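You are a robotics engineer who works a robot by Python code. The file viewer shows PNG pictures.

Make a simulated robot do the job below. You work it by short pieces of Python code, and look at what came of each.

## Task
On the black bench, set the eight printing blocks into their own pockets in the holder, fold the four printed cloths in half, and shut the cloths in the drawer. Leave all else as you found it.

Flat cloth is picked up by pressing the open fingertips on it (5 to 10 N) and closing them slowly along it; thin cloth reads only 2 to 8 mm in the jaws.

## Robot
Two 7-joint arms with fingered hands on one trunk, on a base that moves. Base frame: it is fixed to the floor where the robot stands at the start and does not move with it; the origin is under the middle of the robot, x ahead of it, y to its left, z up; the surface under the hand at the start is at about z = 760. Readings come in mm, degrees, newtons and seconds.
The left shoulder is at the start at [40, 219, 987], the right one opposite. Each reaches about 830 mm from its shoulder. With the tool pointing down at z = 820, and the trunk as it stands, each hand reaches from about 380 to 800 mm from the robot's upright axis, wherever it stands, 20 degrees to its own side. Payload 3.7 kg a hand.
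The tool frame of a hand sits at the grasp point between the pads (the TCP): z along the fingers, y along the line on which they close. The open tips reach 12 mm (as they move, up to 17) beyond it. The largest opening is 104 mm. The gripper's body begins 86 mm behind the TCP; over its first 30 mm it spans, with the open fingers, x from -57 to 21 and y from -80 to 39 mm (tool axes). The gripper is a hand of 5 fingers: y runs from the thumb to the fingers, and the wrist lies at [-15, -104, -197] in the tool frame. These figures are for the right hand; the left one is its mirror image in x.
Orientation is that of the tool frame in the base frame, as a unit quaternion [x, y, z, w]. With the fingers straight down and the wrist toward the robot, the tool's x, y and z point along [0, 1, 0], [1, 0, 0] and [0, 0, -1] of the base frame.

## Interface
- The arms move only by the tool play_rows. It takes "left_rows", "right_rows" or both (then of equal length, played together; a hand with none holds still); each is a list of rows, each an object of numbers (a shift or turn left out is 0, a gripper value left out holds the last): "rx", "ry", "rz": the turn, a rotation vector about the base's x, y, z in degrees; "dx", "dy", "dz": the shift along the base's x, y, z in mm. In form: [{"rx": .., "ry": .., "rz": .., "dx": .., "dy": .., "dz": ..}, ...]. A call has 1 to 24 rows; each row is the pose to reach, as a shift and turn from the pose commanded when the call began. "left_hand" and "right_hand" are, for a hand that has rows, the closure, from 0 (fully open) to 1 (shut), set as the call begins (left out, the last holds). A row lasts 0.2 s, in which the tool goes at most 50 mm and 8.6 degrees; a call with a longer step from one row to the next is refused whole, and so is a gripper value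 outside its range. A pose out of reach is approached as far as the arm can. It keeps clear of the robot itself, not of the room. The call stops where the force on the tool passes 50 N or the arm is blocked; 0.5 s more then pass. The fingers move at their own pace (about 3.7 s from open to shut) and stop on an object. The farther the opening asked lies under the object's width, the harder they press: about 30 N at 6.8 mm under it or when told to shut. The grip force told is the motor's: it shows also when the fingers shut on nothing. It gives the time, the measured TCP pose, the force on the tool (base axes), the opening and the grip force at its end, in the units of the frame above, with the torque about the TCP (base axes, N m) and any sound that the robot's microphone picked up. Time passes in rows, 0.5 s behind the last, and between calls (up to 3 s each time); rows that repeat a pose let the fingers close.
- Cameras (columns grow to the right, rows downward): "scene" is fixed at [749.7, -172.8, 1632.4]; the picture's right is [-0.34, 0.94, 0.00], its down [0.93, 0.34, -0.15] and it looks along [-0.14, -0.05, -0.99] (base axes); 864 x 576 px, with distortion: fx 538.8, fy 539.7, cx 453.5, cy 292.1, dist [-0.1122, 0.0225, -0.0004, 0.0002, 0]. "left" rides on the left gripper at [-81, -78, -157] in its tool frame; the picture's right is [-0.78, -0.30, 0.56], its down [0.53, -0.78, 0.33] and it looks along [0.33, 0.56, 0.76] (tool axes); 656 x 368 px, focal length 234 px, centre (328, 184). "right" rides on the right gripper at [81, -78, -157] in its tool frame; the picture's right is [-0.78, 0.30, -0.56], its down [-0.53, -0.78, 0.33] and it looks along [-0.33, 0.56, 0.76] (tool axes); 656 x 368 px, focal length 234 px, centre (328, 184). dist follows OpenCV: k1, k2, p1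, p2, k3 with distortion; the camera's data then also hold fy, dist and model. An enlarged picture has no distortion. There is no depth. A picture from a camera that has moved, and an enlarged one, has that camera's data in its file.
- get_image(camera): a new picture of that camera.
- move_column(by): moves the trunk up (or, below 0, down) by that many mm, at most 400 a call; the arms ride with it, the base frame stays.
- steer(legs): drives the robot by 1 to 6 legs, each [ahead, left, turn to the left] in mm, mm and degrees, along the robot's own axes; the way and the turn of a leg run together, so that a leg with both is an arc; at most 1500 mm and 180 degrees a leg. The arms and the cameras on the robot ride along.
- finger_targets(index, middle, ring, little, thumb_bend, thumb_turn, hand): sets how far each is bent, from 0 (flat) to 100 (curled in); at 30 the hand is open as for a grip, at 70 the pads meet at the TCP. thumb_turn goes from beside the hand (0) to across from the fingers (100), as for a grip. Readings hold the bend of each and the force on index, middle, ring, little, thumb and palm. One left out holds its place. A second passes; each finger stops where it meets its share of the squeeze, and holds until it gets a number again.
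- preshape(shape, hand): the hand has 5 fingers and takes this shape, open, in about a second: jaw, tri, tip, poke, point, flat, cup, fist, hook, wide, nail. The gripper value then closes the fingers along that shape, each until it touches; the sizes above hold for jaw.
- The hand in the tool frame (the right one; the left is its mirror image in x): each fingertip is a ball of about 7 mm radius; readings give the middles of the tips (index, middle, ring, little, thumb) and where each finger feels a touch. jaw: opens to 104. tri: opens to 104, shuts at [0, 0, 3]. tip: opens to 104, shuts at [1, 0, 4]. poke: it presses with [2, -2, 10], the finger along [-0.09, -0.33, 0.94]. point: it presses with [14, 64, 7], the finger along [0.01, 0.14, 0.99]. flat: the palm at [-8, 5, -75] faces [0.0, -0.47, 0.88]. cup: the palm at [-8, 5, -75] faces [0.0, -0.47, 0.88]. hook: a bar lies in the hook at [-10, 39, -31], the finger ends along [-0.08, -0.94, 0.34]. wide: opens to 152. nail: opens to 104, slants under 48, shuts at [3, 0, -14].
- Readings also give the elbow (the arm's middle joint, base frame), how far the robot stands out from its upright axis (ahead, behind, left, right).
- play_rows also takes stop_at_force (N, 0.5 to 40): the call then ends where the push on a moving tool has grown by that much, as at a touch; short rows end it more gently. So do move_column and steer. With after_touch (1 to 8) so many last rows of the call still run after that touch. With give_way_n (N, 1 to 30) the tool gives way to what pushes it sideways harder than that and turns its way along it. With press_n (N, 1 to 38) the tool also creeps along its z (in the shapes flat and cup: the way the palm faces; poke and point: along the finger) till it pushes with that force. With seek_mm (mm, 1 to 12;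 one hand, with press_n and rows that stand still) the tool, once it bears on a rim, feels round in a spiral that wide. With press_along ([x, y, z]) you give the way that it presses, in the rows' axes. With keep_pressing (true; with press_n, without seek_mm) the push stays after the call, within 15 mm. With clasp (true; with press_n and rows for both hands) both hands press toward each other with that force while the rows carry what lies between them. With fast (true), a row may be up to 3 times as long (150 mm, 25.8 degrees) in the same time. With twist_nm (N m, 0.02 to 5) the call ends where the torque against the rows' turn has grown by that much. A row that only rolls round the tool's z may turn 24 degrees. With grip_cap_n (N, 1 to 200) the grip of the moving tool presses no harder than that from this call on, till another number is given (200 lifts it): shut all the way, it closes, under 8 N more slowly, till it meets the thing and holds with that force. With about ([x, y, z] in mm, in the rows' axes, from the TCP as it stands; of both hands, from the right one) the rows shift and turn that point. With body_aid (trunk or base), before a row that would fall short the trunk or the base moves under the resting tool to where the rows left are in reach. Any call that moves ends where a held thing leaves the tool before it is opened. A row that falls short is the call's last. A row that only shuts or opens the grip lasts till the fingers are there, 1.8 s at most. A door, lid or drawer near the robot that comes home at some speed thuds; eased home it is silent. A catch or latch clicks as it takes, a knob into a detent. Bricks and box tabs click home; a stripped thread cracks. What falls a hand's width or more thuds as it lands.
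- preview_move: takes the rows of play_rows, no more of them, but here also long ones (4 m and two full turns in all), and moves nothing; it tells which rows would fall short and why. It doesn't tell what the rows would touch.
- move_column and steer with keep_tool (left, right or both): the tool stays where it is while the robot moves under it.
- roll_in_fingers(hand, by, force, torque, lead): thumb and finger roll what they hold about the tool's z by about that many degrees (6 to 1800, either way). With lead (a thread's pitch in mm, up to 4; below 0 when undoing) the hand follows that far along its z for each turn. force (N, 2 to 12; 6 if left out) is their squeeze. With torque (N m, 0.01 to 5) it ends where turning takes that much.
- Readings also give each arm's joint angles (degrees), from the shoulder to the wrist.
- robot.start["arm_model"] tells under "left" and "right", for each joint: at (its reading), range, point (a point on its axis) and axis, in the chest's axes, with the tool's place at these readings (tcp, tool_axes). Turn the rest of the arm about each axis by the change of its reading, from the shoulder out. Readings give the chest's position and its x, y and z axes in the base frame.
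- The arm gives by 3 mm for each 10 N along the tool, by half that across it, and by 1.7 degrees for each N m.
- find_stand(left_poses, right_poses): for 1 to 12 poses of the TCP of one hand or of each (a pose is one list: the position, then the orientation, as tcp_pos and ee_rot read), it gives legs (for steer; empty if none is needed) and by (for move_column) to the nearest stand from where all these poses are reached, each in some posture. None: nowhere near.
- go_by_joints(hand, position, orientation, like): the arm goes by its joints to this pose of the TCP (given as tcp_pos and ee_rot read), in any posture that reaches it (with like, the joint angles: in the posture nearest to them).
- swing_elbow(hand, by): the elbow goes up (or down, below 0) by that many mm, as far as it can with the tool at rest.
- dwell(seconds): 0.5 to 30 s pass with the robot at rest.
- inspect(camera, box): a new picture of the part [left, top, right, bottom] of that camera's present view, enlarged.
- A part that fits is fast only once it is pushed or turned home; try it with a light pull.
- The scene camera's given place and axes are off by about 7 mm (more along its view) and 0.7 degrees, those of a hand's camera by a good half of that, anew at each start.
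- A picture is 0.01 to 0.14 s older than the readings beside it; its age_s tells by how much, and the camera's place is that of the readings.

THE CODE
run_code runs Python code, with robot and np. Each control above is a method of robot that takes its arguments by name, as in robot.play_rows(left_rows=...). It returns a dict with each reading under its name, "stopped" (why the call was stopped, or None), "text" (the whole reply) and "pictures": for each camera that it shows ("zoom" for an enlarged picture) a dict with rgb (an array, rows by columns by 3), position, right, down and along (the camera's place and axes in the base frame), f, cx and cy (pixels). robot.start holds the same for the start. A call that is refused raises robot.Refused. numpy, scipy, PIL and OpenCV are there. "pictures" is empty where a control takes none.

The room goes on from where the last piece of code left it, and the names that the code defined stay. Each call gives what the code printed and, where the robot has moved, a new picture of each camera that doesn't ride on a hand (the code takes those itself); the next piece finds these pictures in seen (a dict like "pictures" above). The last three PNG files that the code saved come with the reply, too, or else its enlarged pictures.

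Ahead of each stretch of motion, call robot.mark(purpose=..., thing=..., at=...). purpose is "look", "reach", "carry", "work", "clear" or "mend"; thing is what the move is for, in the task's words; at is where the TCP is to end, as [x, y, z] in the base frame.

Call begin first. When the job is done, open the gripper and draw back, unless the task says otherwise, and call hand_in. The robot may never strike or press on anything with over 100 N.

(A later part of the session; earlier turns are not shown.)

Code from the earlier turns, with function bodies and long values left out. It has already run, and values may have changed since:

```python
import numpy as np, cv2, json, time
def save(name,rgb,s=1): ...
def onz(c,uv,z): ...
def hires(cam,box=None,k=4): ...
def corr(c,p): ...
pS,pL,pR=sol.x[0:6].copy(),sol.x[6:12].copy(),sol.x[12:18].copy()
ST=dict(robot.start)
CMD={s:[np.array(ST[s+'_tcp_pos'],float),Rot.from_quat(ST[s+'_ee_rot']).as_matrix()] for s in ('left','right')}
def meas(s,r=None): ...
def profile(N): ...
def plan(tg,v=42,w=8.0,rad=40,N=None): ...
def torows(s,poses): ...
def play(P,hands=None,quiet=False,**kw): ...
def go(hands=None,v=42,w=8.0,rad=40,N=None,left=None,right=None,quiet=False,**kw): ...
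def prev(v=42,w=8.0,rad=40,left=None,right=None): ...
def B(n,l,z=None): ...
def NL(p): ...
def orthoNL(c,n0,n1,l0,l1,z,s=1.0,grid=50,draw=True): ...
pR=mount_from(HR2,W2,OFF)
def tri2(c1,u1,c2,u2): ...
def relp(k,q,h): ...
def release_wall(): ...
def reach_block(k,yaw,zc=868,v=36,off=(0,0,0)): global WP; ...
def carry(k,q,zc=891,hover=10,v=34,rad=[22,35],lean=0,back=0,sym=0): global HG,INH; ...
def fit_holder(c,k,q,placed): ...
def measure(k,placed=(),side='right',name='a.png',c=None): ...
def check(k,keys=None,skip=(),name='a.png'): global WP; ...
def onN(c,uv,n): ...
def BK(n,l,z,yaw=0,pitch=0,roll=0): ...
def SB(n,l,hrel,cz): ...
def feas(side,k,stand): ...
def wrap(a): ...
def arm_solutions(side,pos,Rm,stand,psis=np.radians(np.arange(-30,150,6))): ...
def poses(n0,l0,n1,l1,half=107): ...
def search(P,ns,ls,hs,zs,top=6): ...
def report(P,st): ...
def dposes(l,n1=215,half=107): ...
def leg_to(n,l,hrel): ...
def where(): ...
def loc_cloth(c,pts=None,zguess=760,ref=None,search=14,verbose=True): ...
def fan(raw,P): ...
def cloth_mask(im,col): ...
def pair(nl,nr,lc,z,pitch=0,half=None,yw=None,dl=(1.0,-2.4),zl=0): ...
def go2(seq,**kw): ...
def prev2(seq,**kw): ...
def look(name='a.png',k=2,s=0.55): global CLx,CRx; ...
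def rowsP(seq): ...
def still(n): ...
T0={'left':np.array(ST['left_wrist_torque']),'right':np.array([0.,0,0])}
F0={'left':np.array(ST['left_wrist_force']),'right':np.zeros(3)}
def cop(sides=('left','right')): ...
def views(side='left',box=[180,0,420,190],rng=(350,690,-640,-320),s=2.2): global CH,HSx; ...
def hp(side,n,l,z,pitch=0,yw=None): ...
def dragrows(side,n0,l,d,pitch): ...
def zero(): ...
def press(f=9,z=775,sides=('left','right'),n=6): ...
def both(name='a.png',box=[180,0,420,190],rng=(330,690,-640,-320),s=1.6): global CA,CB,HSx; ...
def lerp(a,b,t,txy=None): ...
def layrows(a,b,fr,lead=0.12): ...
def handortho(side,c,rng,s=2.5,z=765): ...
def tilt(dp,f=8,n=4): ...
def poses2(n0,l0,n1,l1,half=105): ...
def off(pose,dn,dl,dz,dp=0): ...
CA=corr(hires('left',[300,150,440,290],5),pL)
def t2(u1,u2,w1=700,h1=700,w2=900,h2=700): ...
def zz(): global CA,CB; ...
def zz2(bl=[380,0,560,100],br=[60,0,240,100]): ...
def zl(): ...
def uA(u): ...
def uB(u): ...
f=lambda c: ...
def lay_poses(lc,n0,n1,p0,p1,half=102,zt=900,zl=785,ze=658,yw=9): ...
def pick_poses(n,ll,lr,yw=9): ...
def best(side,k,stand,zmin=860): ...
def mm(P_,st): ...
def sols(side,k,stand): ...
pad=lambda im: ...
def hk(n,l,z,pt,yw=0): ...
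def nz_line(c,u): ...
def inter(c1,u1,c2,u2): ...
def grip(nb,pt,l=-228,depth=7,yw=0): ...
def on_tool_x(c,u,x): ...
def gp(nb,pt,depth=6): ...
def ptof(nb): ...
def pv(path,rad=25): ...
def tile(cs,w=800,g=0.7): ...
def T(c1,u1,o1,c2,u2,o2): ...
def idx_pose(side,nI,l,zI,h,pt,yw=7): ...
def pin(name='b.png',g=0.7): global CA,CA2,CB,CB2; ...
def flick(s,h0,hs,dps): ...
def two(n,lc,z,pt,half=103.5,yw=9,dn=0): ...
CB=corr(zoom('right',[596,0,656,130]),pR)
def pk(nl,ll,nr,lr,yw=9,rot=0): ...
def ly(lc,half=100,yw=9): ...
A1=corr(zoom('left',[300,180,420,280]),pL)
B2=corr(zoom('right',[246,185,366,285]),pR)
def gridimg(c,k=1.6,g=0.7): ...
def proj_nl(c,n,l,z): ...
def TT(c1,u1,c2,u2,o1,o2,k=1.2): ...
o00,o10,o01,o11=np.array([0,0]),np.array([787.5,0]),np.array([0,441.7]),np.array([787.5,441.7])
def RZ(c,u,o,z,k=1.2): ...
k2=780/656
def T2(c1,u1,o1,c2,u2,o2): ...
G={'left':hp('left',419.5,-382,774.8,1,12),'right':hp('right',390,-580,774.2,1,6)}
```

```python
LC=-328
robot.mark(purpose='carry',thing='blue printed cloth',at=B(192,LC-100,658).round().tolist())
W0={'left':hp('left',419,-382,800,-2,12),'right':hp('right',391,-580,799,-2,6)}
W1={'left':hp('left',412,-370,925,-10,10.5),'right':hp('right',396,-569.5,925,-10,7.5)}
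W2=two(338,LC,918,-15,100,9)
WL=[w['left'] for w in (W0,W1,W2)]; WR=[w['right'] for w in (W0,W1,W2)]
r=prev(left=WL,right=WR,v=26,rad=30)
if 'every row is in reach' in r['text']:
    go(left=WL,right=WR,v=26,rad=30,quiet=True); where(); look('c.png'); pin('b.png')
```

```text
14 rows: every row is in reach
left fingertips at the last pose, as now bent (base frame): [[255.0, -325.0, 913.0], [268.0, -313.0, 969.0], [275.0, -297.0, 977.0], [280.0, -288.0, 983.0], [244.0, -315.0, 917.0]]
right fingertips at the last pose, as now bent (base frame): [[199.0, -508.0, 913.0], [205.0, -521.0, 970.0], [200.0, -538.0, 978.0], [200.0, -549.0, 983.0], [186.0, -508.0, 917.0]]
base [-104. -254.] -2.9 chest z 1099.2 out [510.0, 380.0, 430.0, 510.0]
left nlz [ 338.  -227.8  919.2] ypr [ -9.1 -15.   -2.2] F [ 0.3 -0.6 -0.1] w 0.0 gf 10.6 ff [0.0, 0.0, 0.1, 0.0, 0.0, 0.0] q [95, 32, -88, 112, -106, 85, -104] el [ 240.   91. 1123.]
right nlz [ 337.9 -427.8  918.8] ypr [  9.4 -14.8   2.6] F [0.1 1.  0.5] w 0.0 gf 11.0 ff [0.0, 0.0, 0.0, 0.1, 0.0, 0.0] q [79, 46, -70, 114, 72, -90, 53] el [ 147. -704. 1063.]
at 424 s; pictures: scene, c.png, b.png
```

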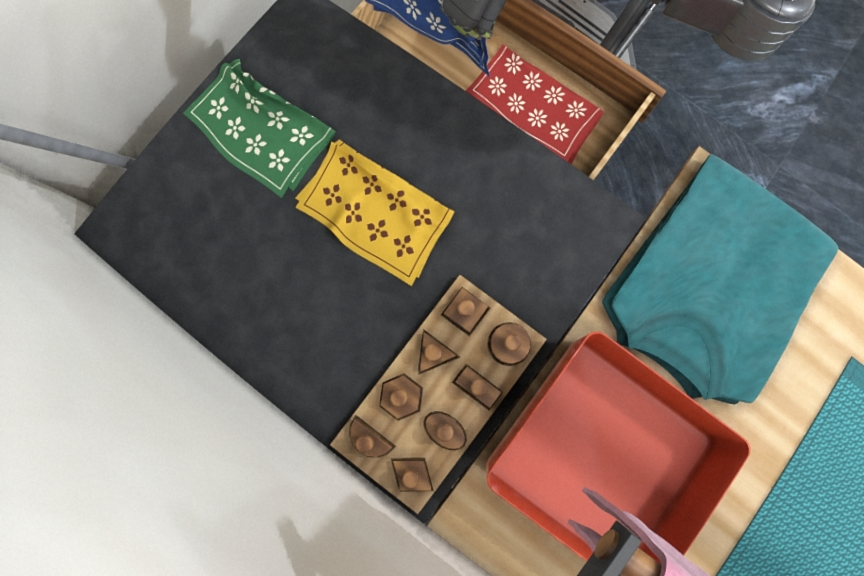

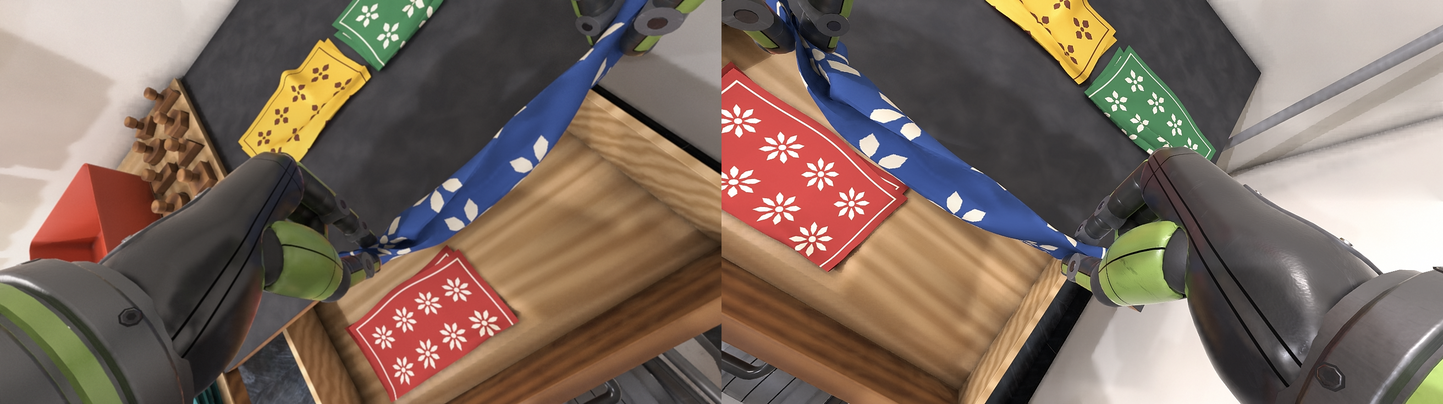

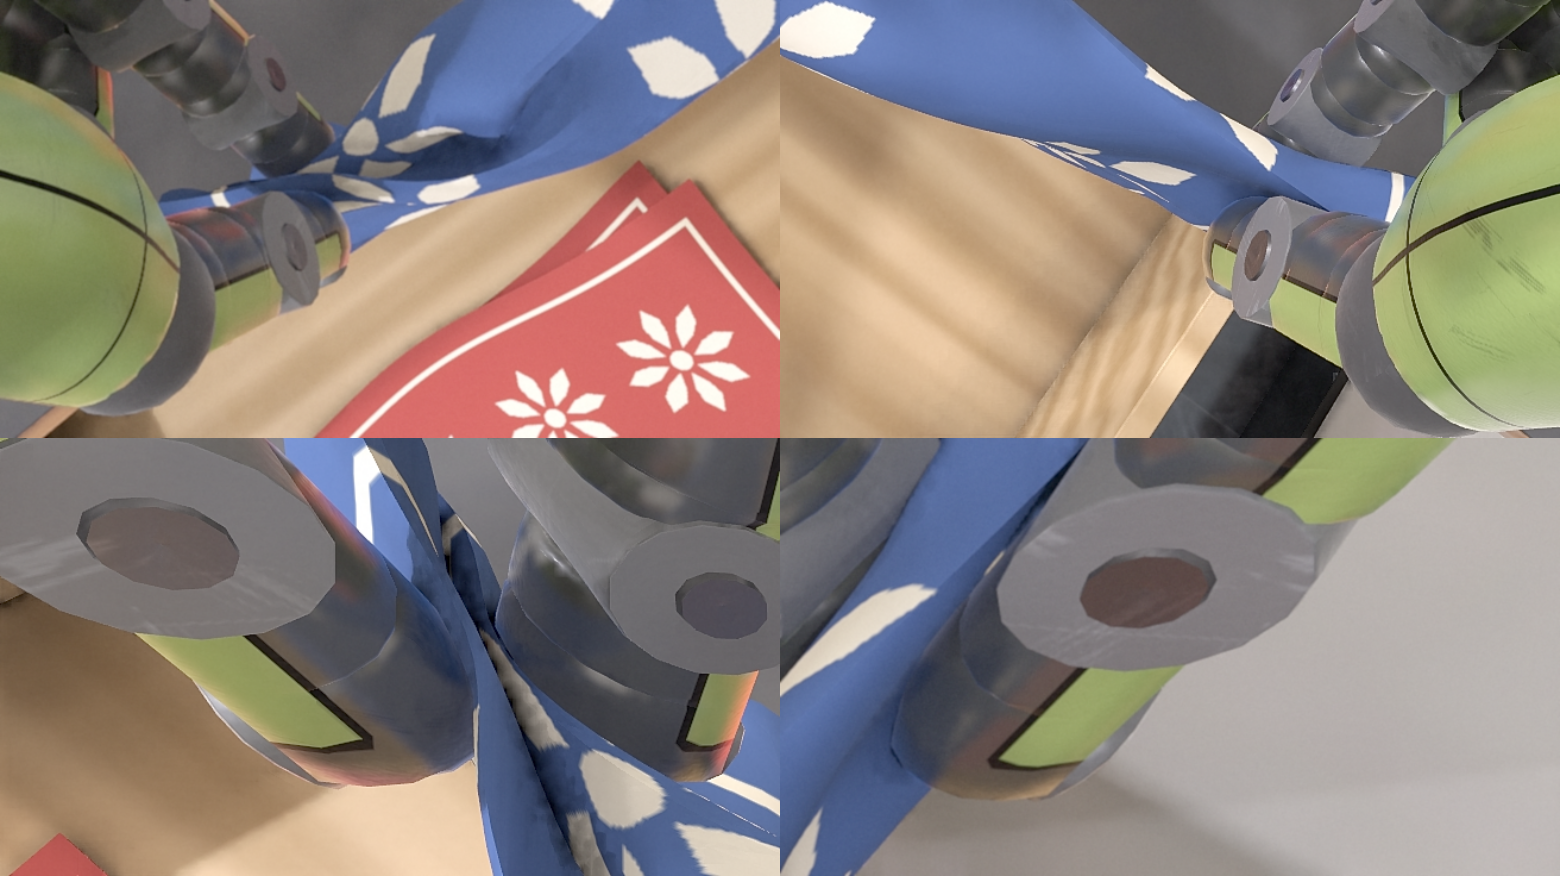

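```python
HSx=corr(hires('scene',[340,0,540,110],5),pS); save('a.png',(HSx['rgb']/255.)**0.8*255)
print(HSx['rgb'].shape)
```

```text
(620, 1070, 3)
at 424 s; pictures: a.png
```

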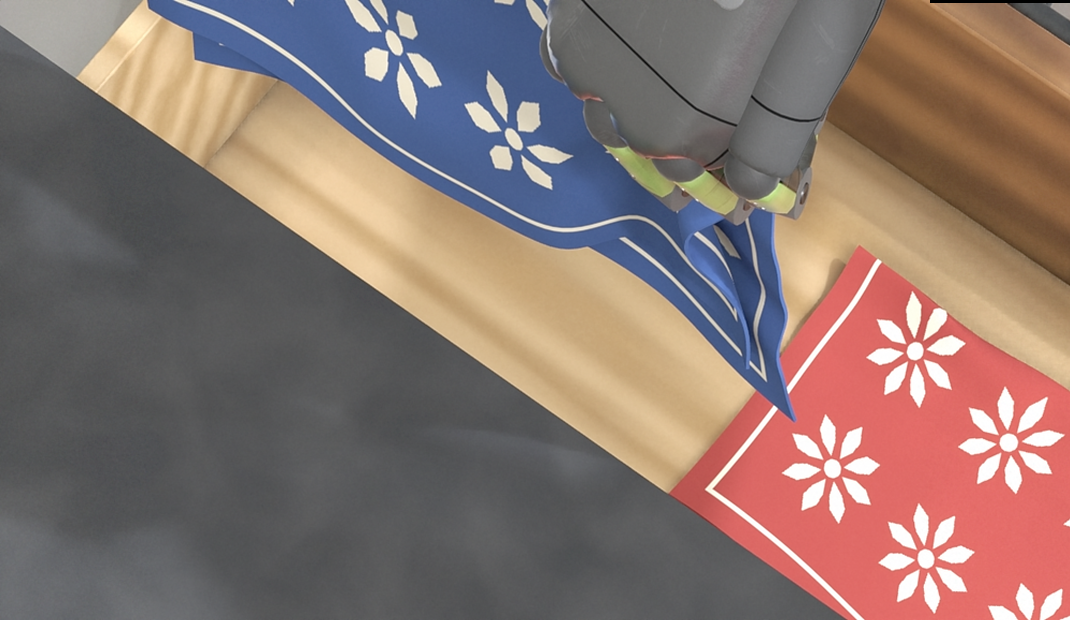

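```python
print(onN(HSx,[(795,420),(747,368),(570,248),(196,60),(150,8)],333).round())
S=two(340,LC,790,-15,100); E=two(192,LC,657,-15,100)
P=plan({s:[S[s]] for s in S},30,8,30)
fr=profile(12)
for s in P: P[s]=list(P[s])+layrows(S[s],E[s],fr,0.05)
t=robot.preview_move(**{s+'_rows':torows(s,P[s]) for s in P})['text']; print(len(P['left']),t[:300])
```

```text
[[ 333. -188.  807.]
 [ 333. -208.  818.]
 [ 333. -281.  816.]
 [ 333. -447.  775.]
 [ 333. -465.  787.]]
18 every row is in reach
left fingertips at the last pose, as now bent (base frame): [[115.0, -282.0, 652.0], [132.0, -271.0, 715.0], [139.0, -256.0, 721.0], [144.0, -244.0, 726.0], [105.0, -272.0, 657.0]]
right fingertips at the last pose, as now bent (base frame): [[59.0, -464.0, 652.0], [68.0, -478.
at 424 s; pictures: scene
```

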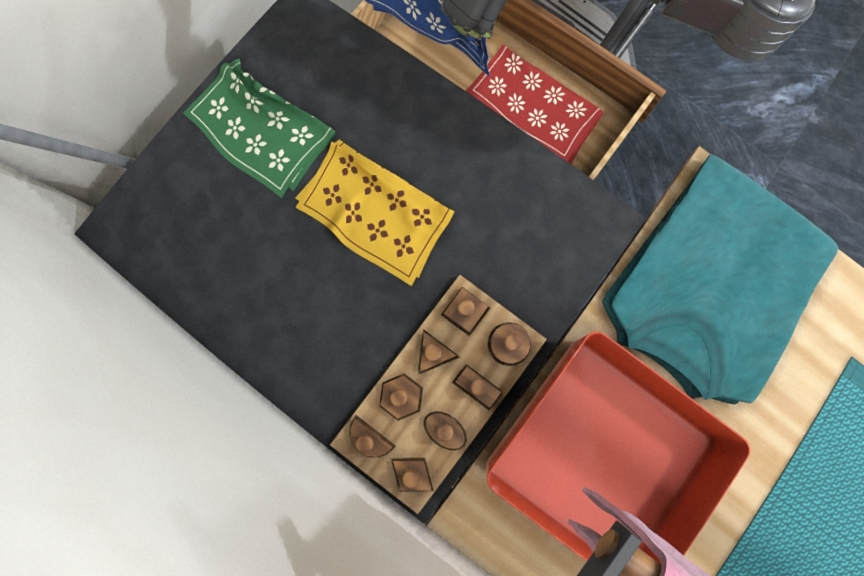

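```python
play(P,quiet=True); where(); look('c.png')
HSx=corr(hires('scene',[340,0,680,220],4),pS); save('a.png',(orthoNL(HSx,120,420,-520,80,640,2.0,20)/255.)**0.8*255)
```

```text
base [-104. -254.] -2.9 chest z 1099.3 out [370.0, 380.0, 420.0, 530.0]
left nlz [ 192.6 -228.   657.9] ypr [ -9.3 -14.7  -2.3] F [-0.  -0.6  0.3] w 0.0 gf 10.8 ff [0.0, 0.1, 0.0, 0.0, 0.1, 0.0] q [62, 28, -111, 121, -154, 78, -77] el [209.  79. 956.]
right nlz [ 191.9 -428.   657.3] ypr [  9.3 -14.6   2.5] F [-0.   1.1  0.4] w 0.0 gf 10.5 ff [0.0, 0.0, 0.1, 0.1, 0.1, 0.1] q [43, 53, -89, 126, 24, -68, 72] el [  52. -727.  949.]
at 429 s; pictures: scene, c.png, a.png
```

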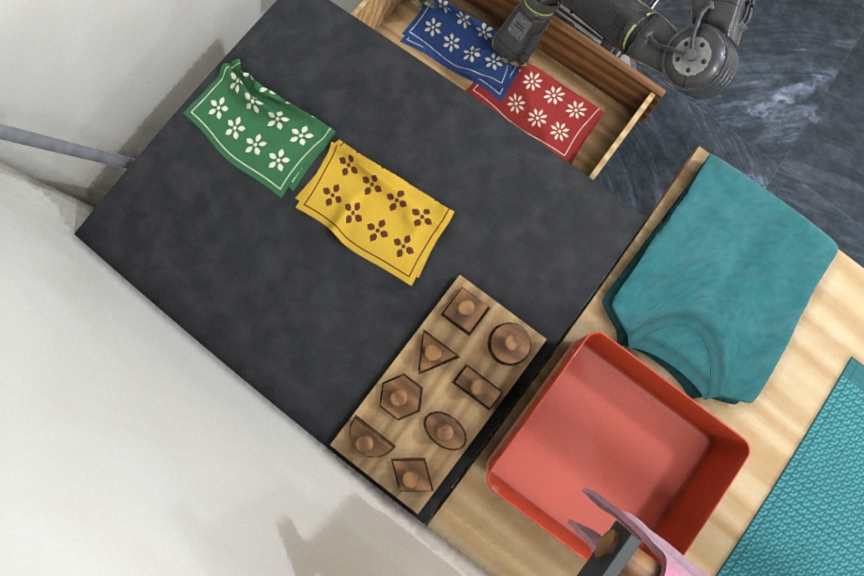

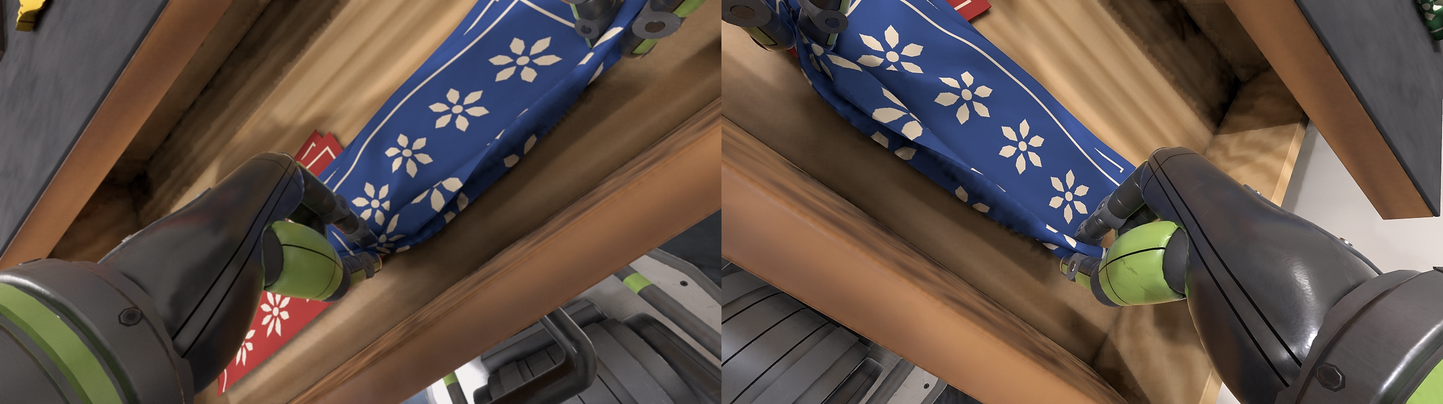

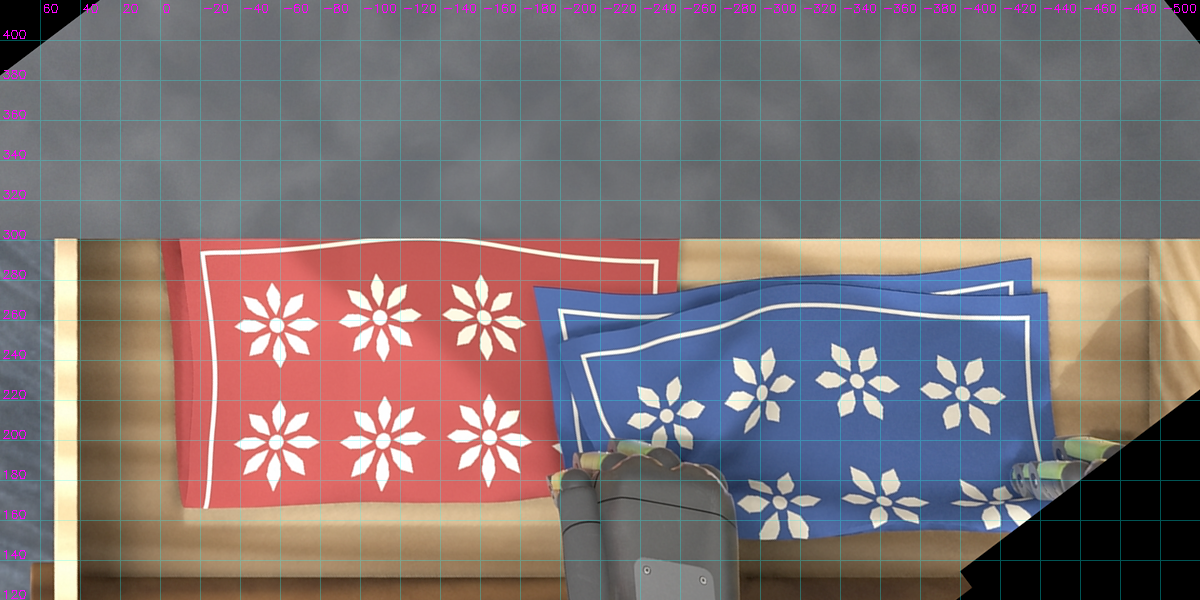

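```python
robot.mark(purpose='clear',thing='blue printed cloth',at=B(198,LC-100,690).round().tolist())
P={s:[off(tuple(CMD[s]),dn,0,dz) for dn,dz in ((0,0.5),(0,2),(0,4),(1,9),(2,20),(5,33))] for s in ('left','right')}
play(P,hands={'left':0.78,'right':0.78},quiet=True); where(); look('c.png')
HSx=corr(hires('scene',[340,0,680,220],4),pS); save('a.png',(orthoNL(HSx,120,420,-520,80,640,2.0,20)/255.)**0.8*255)
```

```text
base [-104. -254.] -2.9 chest z 1099.3 out [370.0, 380.0, 420.0, 530.0]
left nlz [ 197.8 -228.   690.7] ypr [ -9.3 -14.7  -2.4] F [ 0.1 -0.5  0.3] w 23.4 gf 0.1 ff [0.0, 0.0, 0.1, 0.1, 0.0, 0.1] q [65, 29, -109, 125, -149, 81, -78] el [216.  82. 973.]
right nlz [ 197.2 -428.3  690.2] ypr [  9.3 -14.6   2.5] F [0.2 1.1 0.5] w 23.8 gf 0.1 ff [0.0, 0.1, 0.0, 0.1, 0.0, 0.1] q [46, 54, -86, 130, 29, -71, 71] el [  57. -732.  961.]
at 431 s; pictures: scene, c.png, a.png
```

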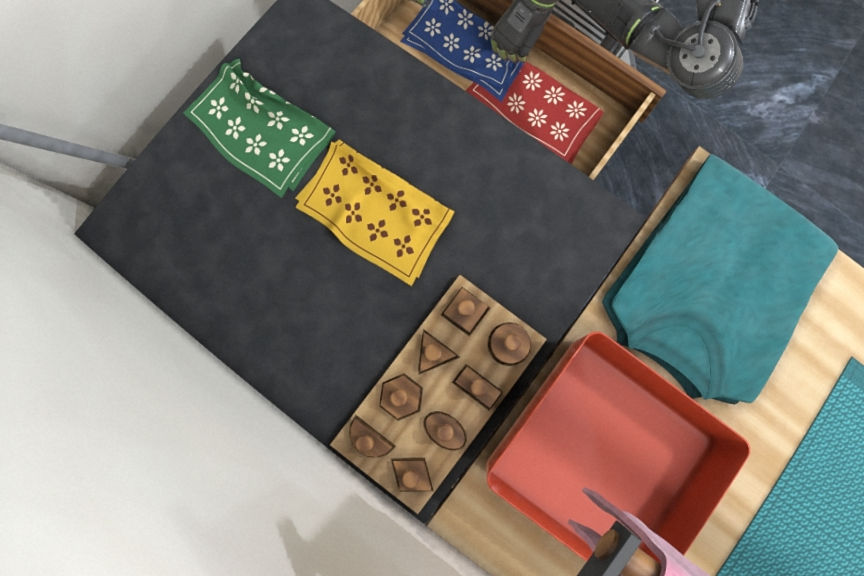

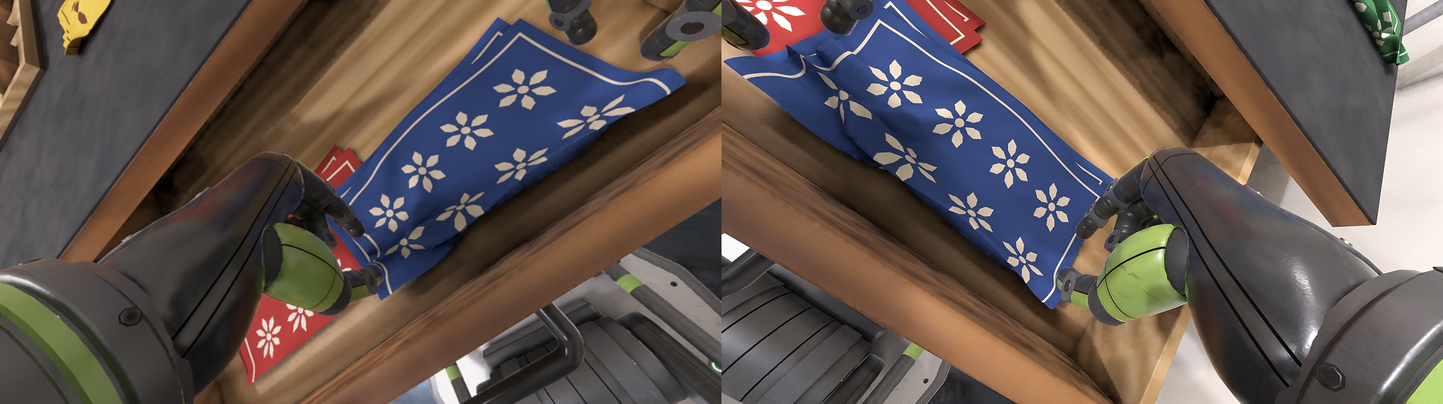

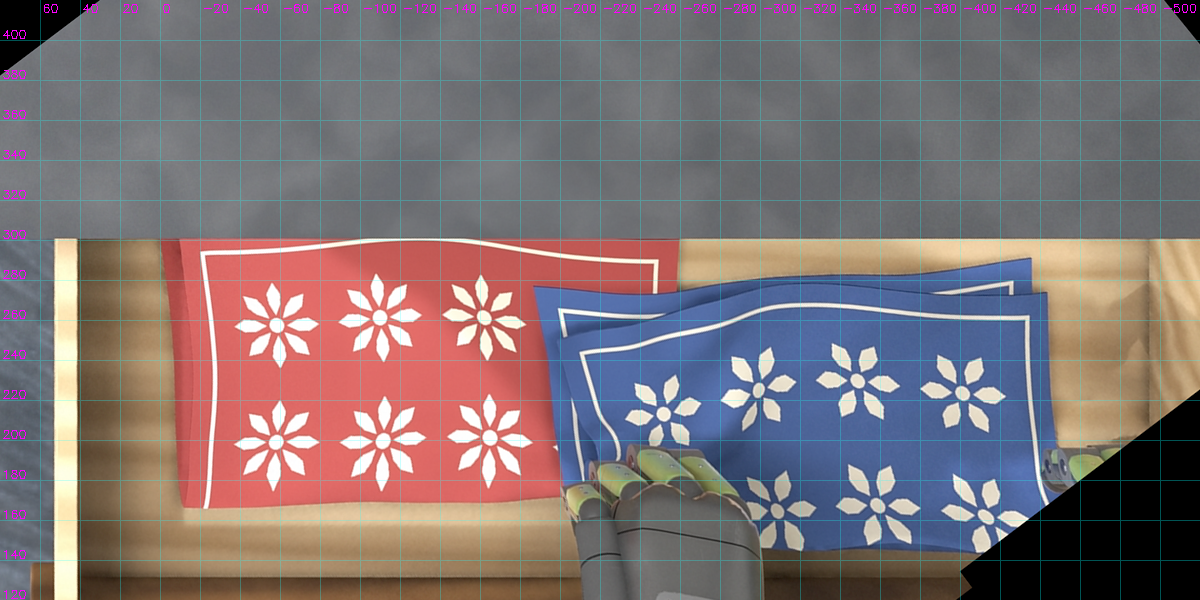

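```python
H={'left':idx_pose('left',243,-214,655,18.5,-12,9),'right':idx_pose('right',264,-421,652,18.5,-12,9)}
M={s:(H[s][0]+B(-6,0,16),H[s][1]) for s in H}
print({s:np.r_[NL(H[s][0]),H[s][0][2]].round(1) for s in H})
r=prev(left=[M['left'],H['left']],right=[M['right'],H['right']],v=24,rad=15)
if 'every row is in reach' in r['text']:
    robot.mark(purpose='work',thing='blue printed cloth',at=(H['right'][0]+B(15,4,-6)).round().tolist())
    go(left=[M['left'],H['left']],right=[M['right'],H['right']],v=24,rad=15,quiet=True); zero(); where()
    r=play(still(5),press_n=2.5,press_along=[0,0,-1],quiet=True); where(); cop()
    look('c.png')
    HSx=corr(hires('scene',[340,0,680,220],4),pS); save('a.png',(orthoNL(HSx,120,420,-520,80,640,2.0,20)/255.)**0.8*255)
```

```text
{'left': array([ 225.9, -214. ,  662.3]), 'right': array([ 246.9, -421. ,  659.3])}
4 rows: every row is in reach
left fingertips at the last pose, as now bent (base frame): [[168.0, -280.0, 655.0], [163.0, -265.0, 710.0], [168.0, -249.0, 717.0], [173.0, -239.0, 723.0], [135.0, -263.0, 664.0]]
right fingertips at the last pose, as now bent (base frame): [[128.0, -478.0, 652.0], [115.0, -486.0, 706.0], [111.0, -503.0, 714.0], [110.0, -515.0, 721.0], [91.0, -473.0, 661.0]]
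base [-104. -254.] -2.9 chest z 1099.5 out [420.0, 380.0, 440.0, 510.0]
left nlz [ 226.3 -213.8  662.5] ypr [ -9.2 -12.2  -1.9] F [ 0.1 -0.4  0.6] w 23.4 gf 0.1 ff [0.0, 0.1, 0.0, 0.0, 0.1, 0.0] q [64, 31, -111, 120, -154, 75, -80] el [209.  93. 970.]
right nlz [ 247.  -421.3  660.1] ypr [  9.4 -12.1   2. ] F [0.  0.9 0.5] w 23.8 gf 0.0 ff [0.0, 0.0, 0.0, 0.0, 0.1, 0.0] q [47, 49, -87, 118, 28, -66, 68] el [  76. -714.  948.]
base [-104. -254.] -2.9 chest z 1099.5 out [420.0, 380.0, 440.0, 510.0]
left nlz [ 226.8 -213.8  659.2] ypr [ -9.2 -12.2  -1.9] F [ 0.2 -0.3  0.3] w 23.4 gf 0.0 ff [0.0, 0.0, 0.0, 0.0, 0.0, 0.0] q [63, 31, -111, 119, -154, 75, -80] el [208.  93. 968.]
right nlz [ 247.1 -421.6  655.4] ypr [  9.4 -11.9   2. ] F [-0.2  0.9  0.2] w 23.8 gf 0.1 ff [0.0, 0.0, 0.1, 0.0, 0.0, 0.1] q [46, 49, -87, 118, 27, -65, 68] el [  75. -713.  946.]
left F [ 0.1  0.1 -0.3] T [-0.03  0.01 -0.01] centre of pressure n,l [ -3. -66.]
right F [-0.2  0.  -0.3] T [ 0.01 -0.04  0.  ] centre of pressure n,l [75. 44.]
at 434 s; pictures: scene, c.png, a.png
```

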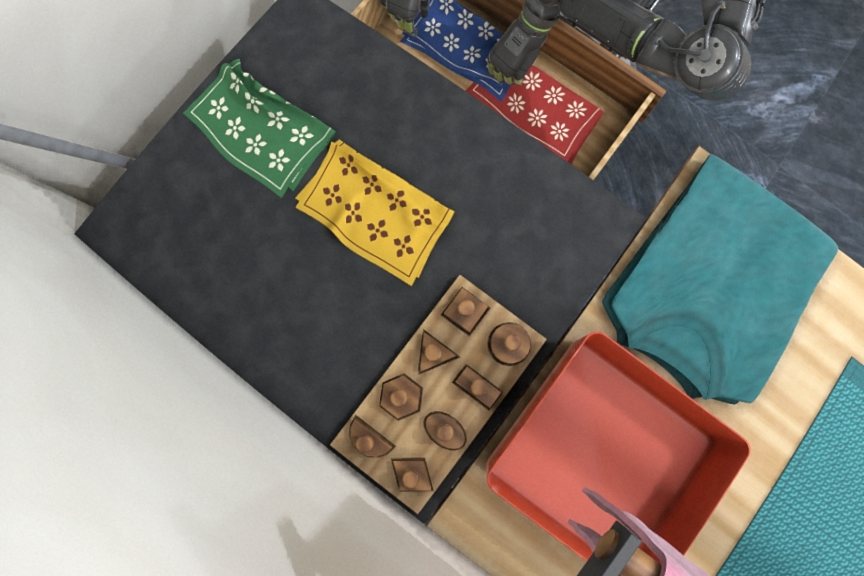

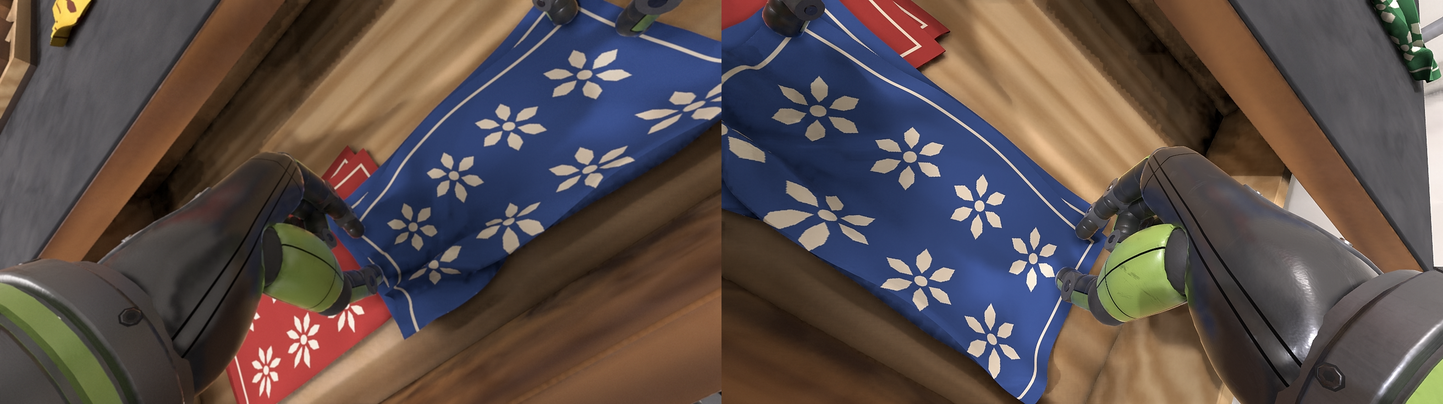

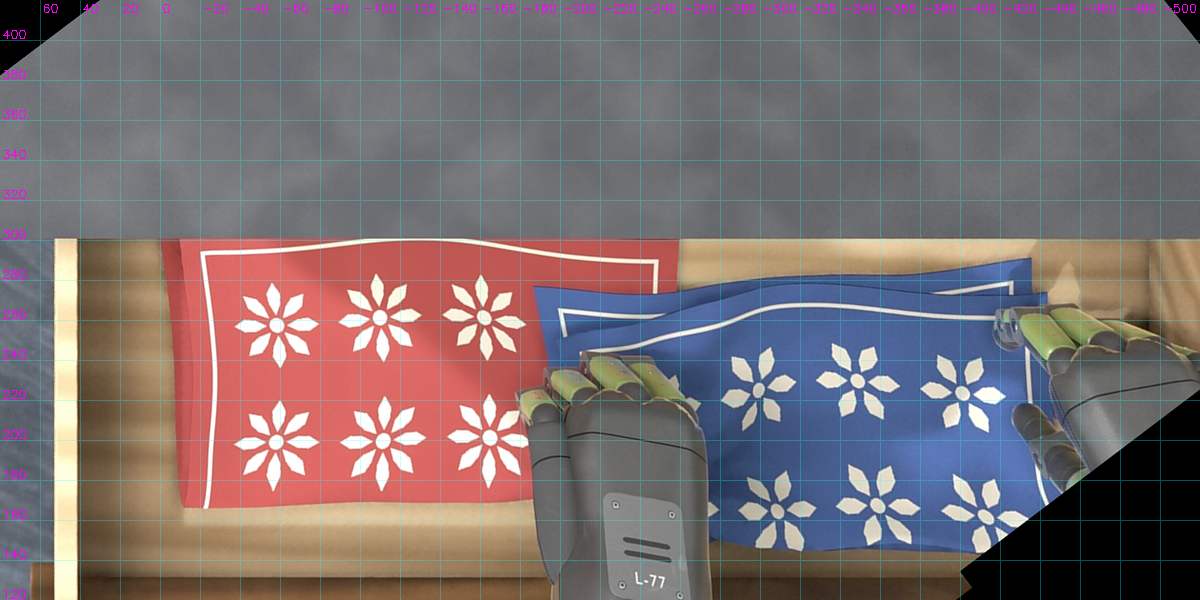

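```python
k=0.55
pts=[((412,227),(819,110)),((457,175),(910,157)),((510,127),(978,206)),((584,75),(1033,258)),((508,220),(918,282))]
for a,b in pts:
    X,e=tri2(CLx,np.array(a)/k,CRx,(np.array(b)-[721.6,0])/k); print(np.r_[NL(X),X[2]].round(1),round(e,1))
print(CLx['rgb'].shape)
```

```text
[ 221.  -247.9  628.3] 0.2
[ 230.3 -299.1  630.9] 1.7
[ 233.8 -349.5  624.8] 1.0
[ 229.2 -404.8  621.3] 0.8
[ 175.8 -333.8  508.9] 44.6
(736, 1312, 3)
at 434 s; pictures: none, as the robot has not moved
```

```python
P={s:[(CMD[s][0]+np.array([0,0,dz]),CMD[s][1]) for dz in (-5,-9,-10,-10,-10,-10)] for s in ('left','right')}
r=play(P,press_n=2.5,press_along=[0,0,-1],quiet=True); where(); cop()
```

```text
base [-104. -254.] -2.9 chest z 1099.5 out [420.0, 380.0, 430.0, 510.0]
left nlz [ 227.2 -214.3  648.9] ypr [ -9.  -11.8  -1.9] F [0.7 0.3 3.8] w 20.7 gf 0.0 ff [0.1, 0.0, 0.0, 0.0, 0.0, 0.1] q [62, 31, -111, 118, -156, 74, -80] el [206.  91. 962.]
right nlz [ 247.1 -421.2  648.1] ypr [  9.4 -11.8   2. ] F [-0.4  1.1  2.8] w 22.8 gf 0.0 ff [0.1, 0.0, 0.0, 0.0, 0.1, 0.0] q [45, 48, -87, 117, 26, -64, 68] el [  75. -711.  942.]
left F [0.8 0.5 3.2] T [-0.03 -0.04  0.01] centre of pressure n,l [14. -4.]
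right F [-0.3  0.3  2.3] T [ 0.02 -0.13  0.01] centre of pressure n,l [53. 24.]
at 435 s; pictures: scene
```

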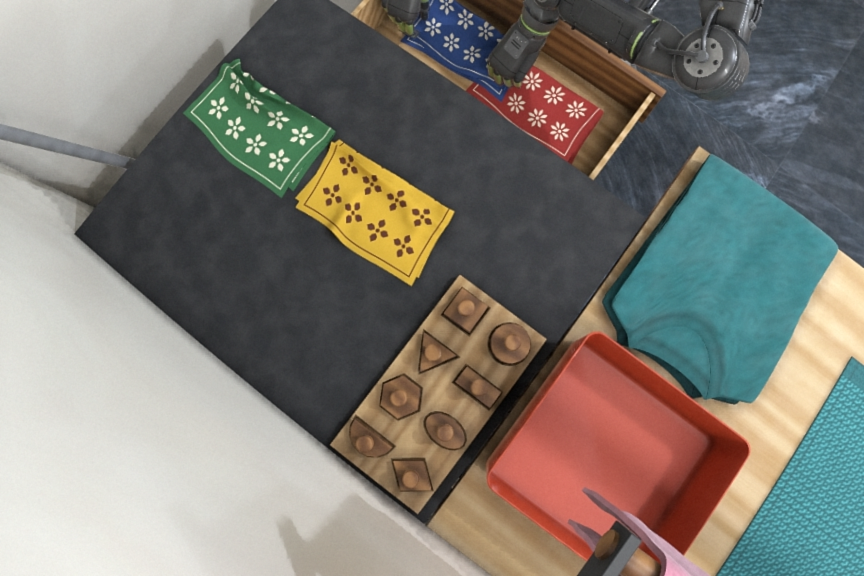

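```python
D={'left':(28,9),'right':(17,6)}
fr=profile(5)
P={s:[(CMD[s][0]+B(D[s][0]*t,D[s][1]*t,0),CMD[s][1]) for t in fr] for s in D}
r=play(P,press_n=2.5,press_along=[0,0,-1],quiet=True); where(); cop()
look('c.png')
HSx=corr(hires('scene',[340,0,680,220],4),pS); save('a.png',(orthoNL(HSx,120,420,-520,80,636,2.0,20)/255.)**0.8*255)
```

```text
base [-104. -254.] -2.9 chest z 1099.5 out [430.0, 380.0, 440.0, 500.0]
left nlz [ 254.5 -205.   649.1] ypr [ -9.2 -12.   -1.9] F [-0.8 -0.9  2.4] w 23.2 gf 0.0 ff [0.0, 0.0, 0.0, 0.0, 0.0, 0.0] q [64, 32, -110, 114, -153, 69, -83] el [208.  99. 973.]
right nlz [ 263.  -415.4  649. ] ypr [  9.4 -12.    2.1] F [-1.   1.1  3.2] w 21.3 gf 0.0 ff [0.0, 0.1, 0.1, 0.0, 0.1, 0.0] q [47, 46, -86, 114, 28, -64, 67] el [  85. -702.  940.]
left F [-1.  -0.2  1.8] T [-0.01 -0.06  0.  ] centre of pressure n,l [34.  6.]
right F [-0.9  0.4  2.7] T [-0.01 -0.07 -0.01] centre of pressure n,l [27.  3.]
at 437 s; pictures: scene, c.png, a.png
```

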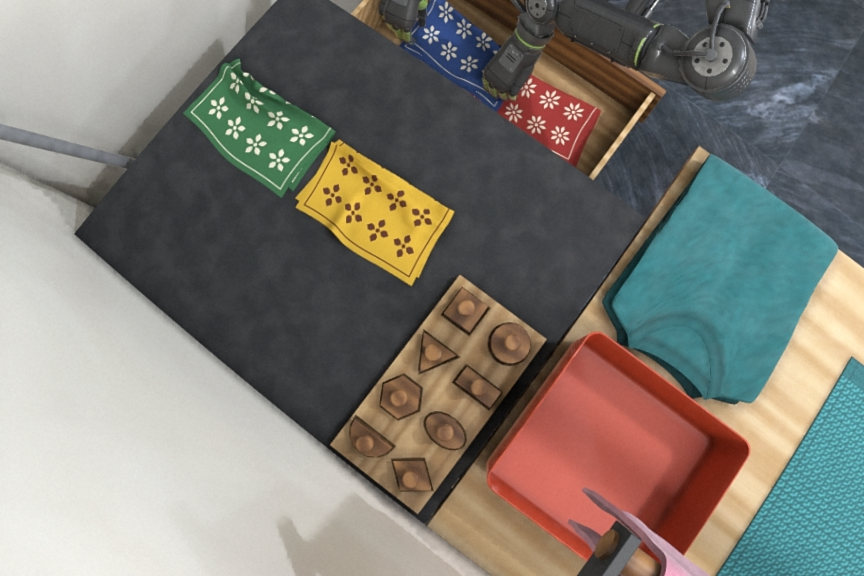

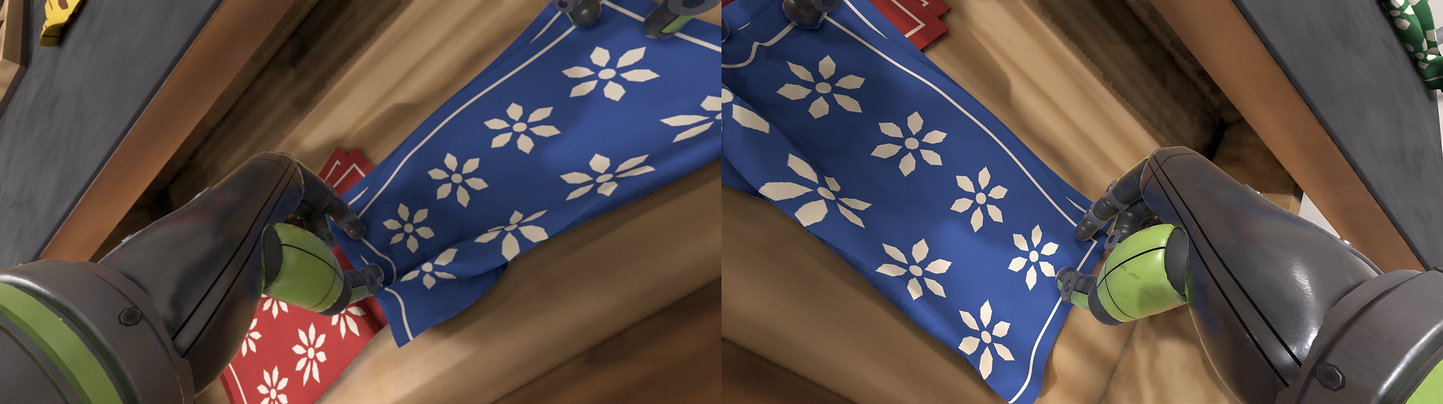

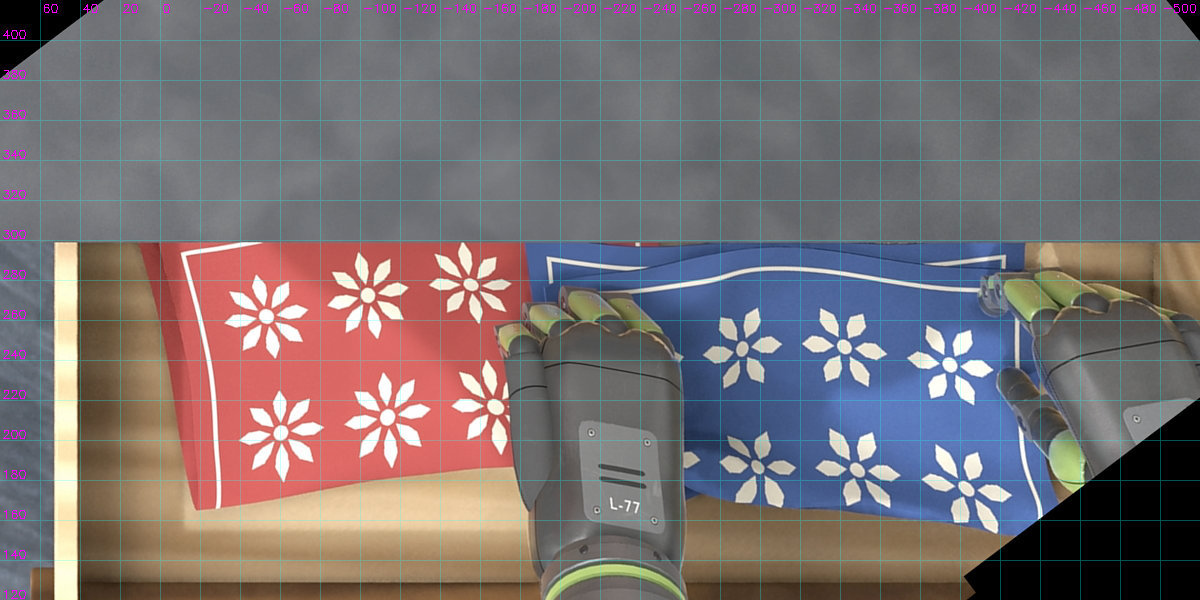

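```python
A1=corr(hires('left',[290,150,480,330],4),pL); A2=corr(hires('right',[0,0,190,200],4),pR)
f=lambda c: cv2.resize((c['rgb']/255.)**0.6*255,(int(c['rgb'].shape[1]*760/c['rgb'].shape[0]),760),interpolation=cv2.INTER_AREA)
save('e.png',np.hstack([f(A1),f(A2)]))
print(A1['rgb'].shape,A2['rgb'].shape)
```

```text
(720, 760, 3) (800, 760, 3)
at 437 s; pictures: e.png
```

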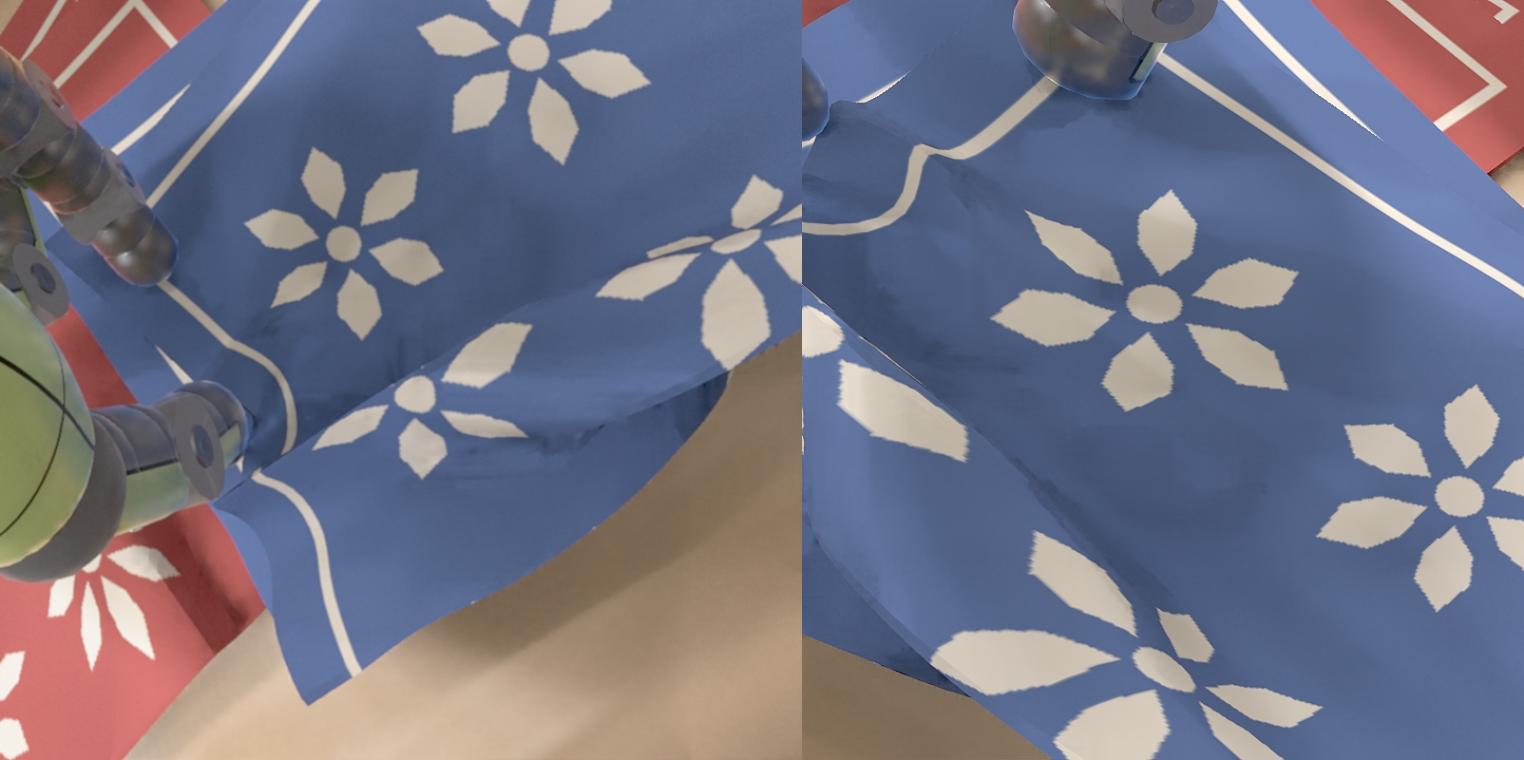

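```python
for nm,u,z in [('crease corner',(308,705),634),('crease line',(355,672),634),('ridge line',(255,475),645),('behind ridge',(322,545),635),('row2',(416,394),645),('row1',(343,243),634),('bump',(265,352),641),('line at idx',(165,287),633),('crease2',(520,580),632),('crease3',(700,430),630)]:
    X=onz(A1,[np.array(u)/1.0556],z)[0]; print(nm,NL(X).round(1))
p,Rm=meas('left'); tips=np.array(ST['left_fingertips']); print(tips)
print([np.r_[NL(p+Rm@t),(p+Rm@t)[2]].round(1) for t in tips[[0,4]]])
```

```text
crease corner [ 185.4 -182.2]
crease line [ 185.5 -193.3]
ridge line [ 220.9 -202. ]
behind ridge [ 205.3 -201.6]
row2 [ 215.3 -234.5]
row1 [ 246.1 -238.6]
bump [ 237.8 -215.5]
line at idx [ 263.  -203.2]
crease2 [ 182.8 -226.8]
crease3 [ 185.9 -265.5]
[[ -0.5  17.3   3.8]
 [  8.7  -3.1 -46.7]
 [ 25.   -6.7 -54.8]
 [ 36.1  -7.9 -61.5]
 [ -0.1 -19.7   3.5]]
[array([ 270.3, -208.2,  641.8]), array([ 234.7, -202. ,  649.8])]
at 437 s; pictures: none, as the robot has not moved
```

```python
p,Rm=meas('left'); I=p+Rm@tips[0]
rows=[]
for h,pt,dz in ((20,-12,5),(23,-12,6),(26,-11,6),(29,-9,6),(32,-6,6),(34.5,-2,6),(35.5,1.5,5),(35.5,2,4)):
    R_=hp('left',0,0,0,pt,8)[1]; rows.append((I+np.array([0,0,dz])+B(0,-2,0)-R_@np.array([0,h,4.5]),R_))
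t=robot.preview_move(left_rows=torows('left',rows))['text']; print(t[:200]); print(np.r_[NL(rows[-1][0]),rows[-1][0][2]])
if 'every row is in reach' in t:
    play({'left':rows},hands={'left':0.45},quiet=True); where()
    F0['left']=np.array(ST['left_wrist_force']); T0['left']=np.array(ST['left_wrist_torque'])
    p,Rm=meas('left'); tips=np.array(ST['left_fingertips']); print([np.r_[NL(p+Rm@t),(p+Rm@t)[2]].round(1) for t in tips[[0,4]]])
    A1=corr(hires('left',[290,150,480,330],4),pL); A2=corr(hires('right',[0,0,190,200],4),pR); save('e.png',np.hstack([f(A1),f(A2)]))
```

```text
every row is in reach
left fingertips at the last pose, as now bent (base frame): [[179.0, -273.0, 645.0], [162.0, -256.0, 695.0], [165.0, -239.0, 703.0], [169.0, -229.0, 709.0], [145.0, -257.0, 645.0
[ 235.00849924 -205.2254553   649.08199647]
base [-104. -254.] -2.9 chest z 1099.8 out [440.0, 380.0, 320.0, 500.0]
left nlz [ 235.4 -205.9  649. ] ypr [-7.8  2.1  0.6] F [ 0.3 -0.5  0.4] w 59.7 gf 0.1 ff [0.0, 0.1, 0.0, 0.0, 0.1, 0.0] q [84, 9, -146, 120, -164, 77, -37] el [ 266.  -22. 1050.]
right nlz [ 263.5 -415.7  648.6] ypr [  9.4 -12.    1.9] F [0.2 0.9 2.4] w 25.3 gf 0.0 ff [0.0, 0.0, 0.0, 0.0, 0.0, 0.0] q [46, 46, -86, 114, 28, -64, 67] el [  85. -702.  940.]
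[array([ 271.2, -211.3,  646.7]), array([ 198.2, -200.7,  644.3])]
at 439 s; pictures: scene, e.png
```

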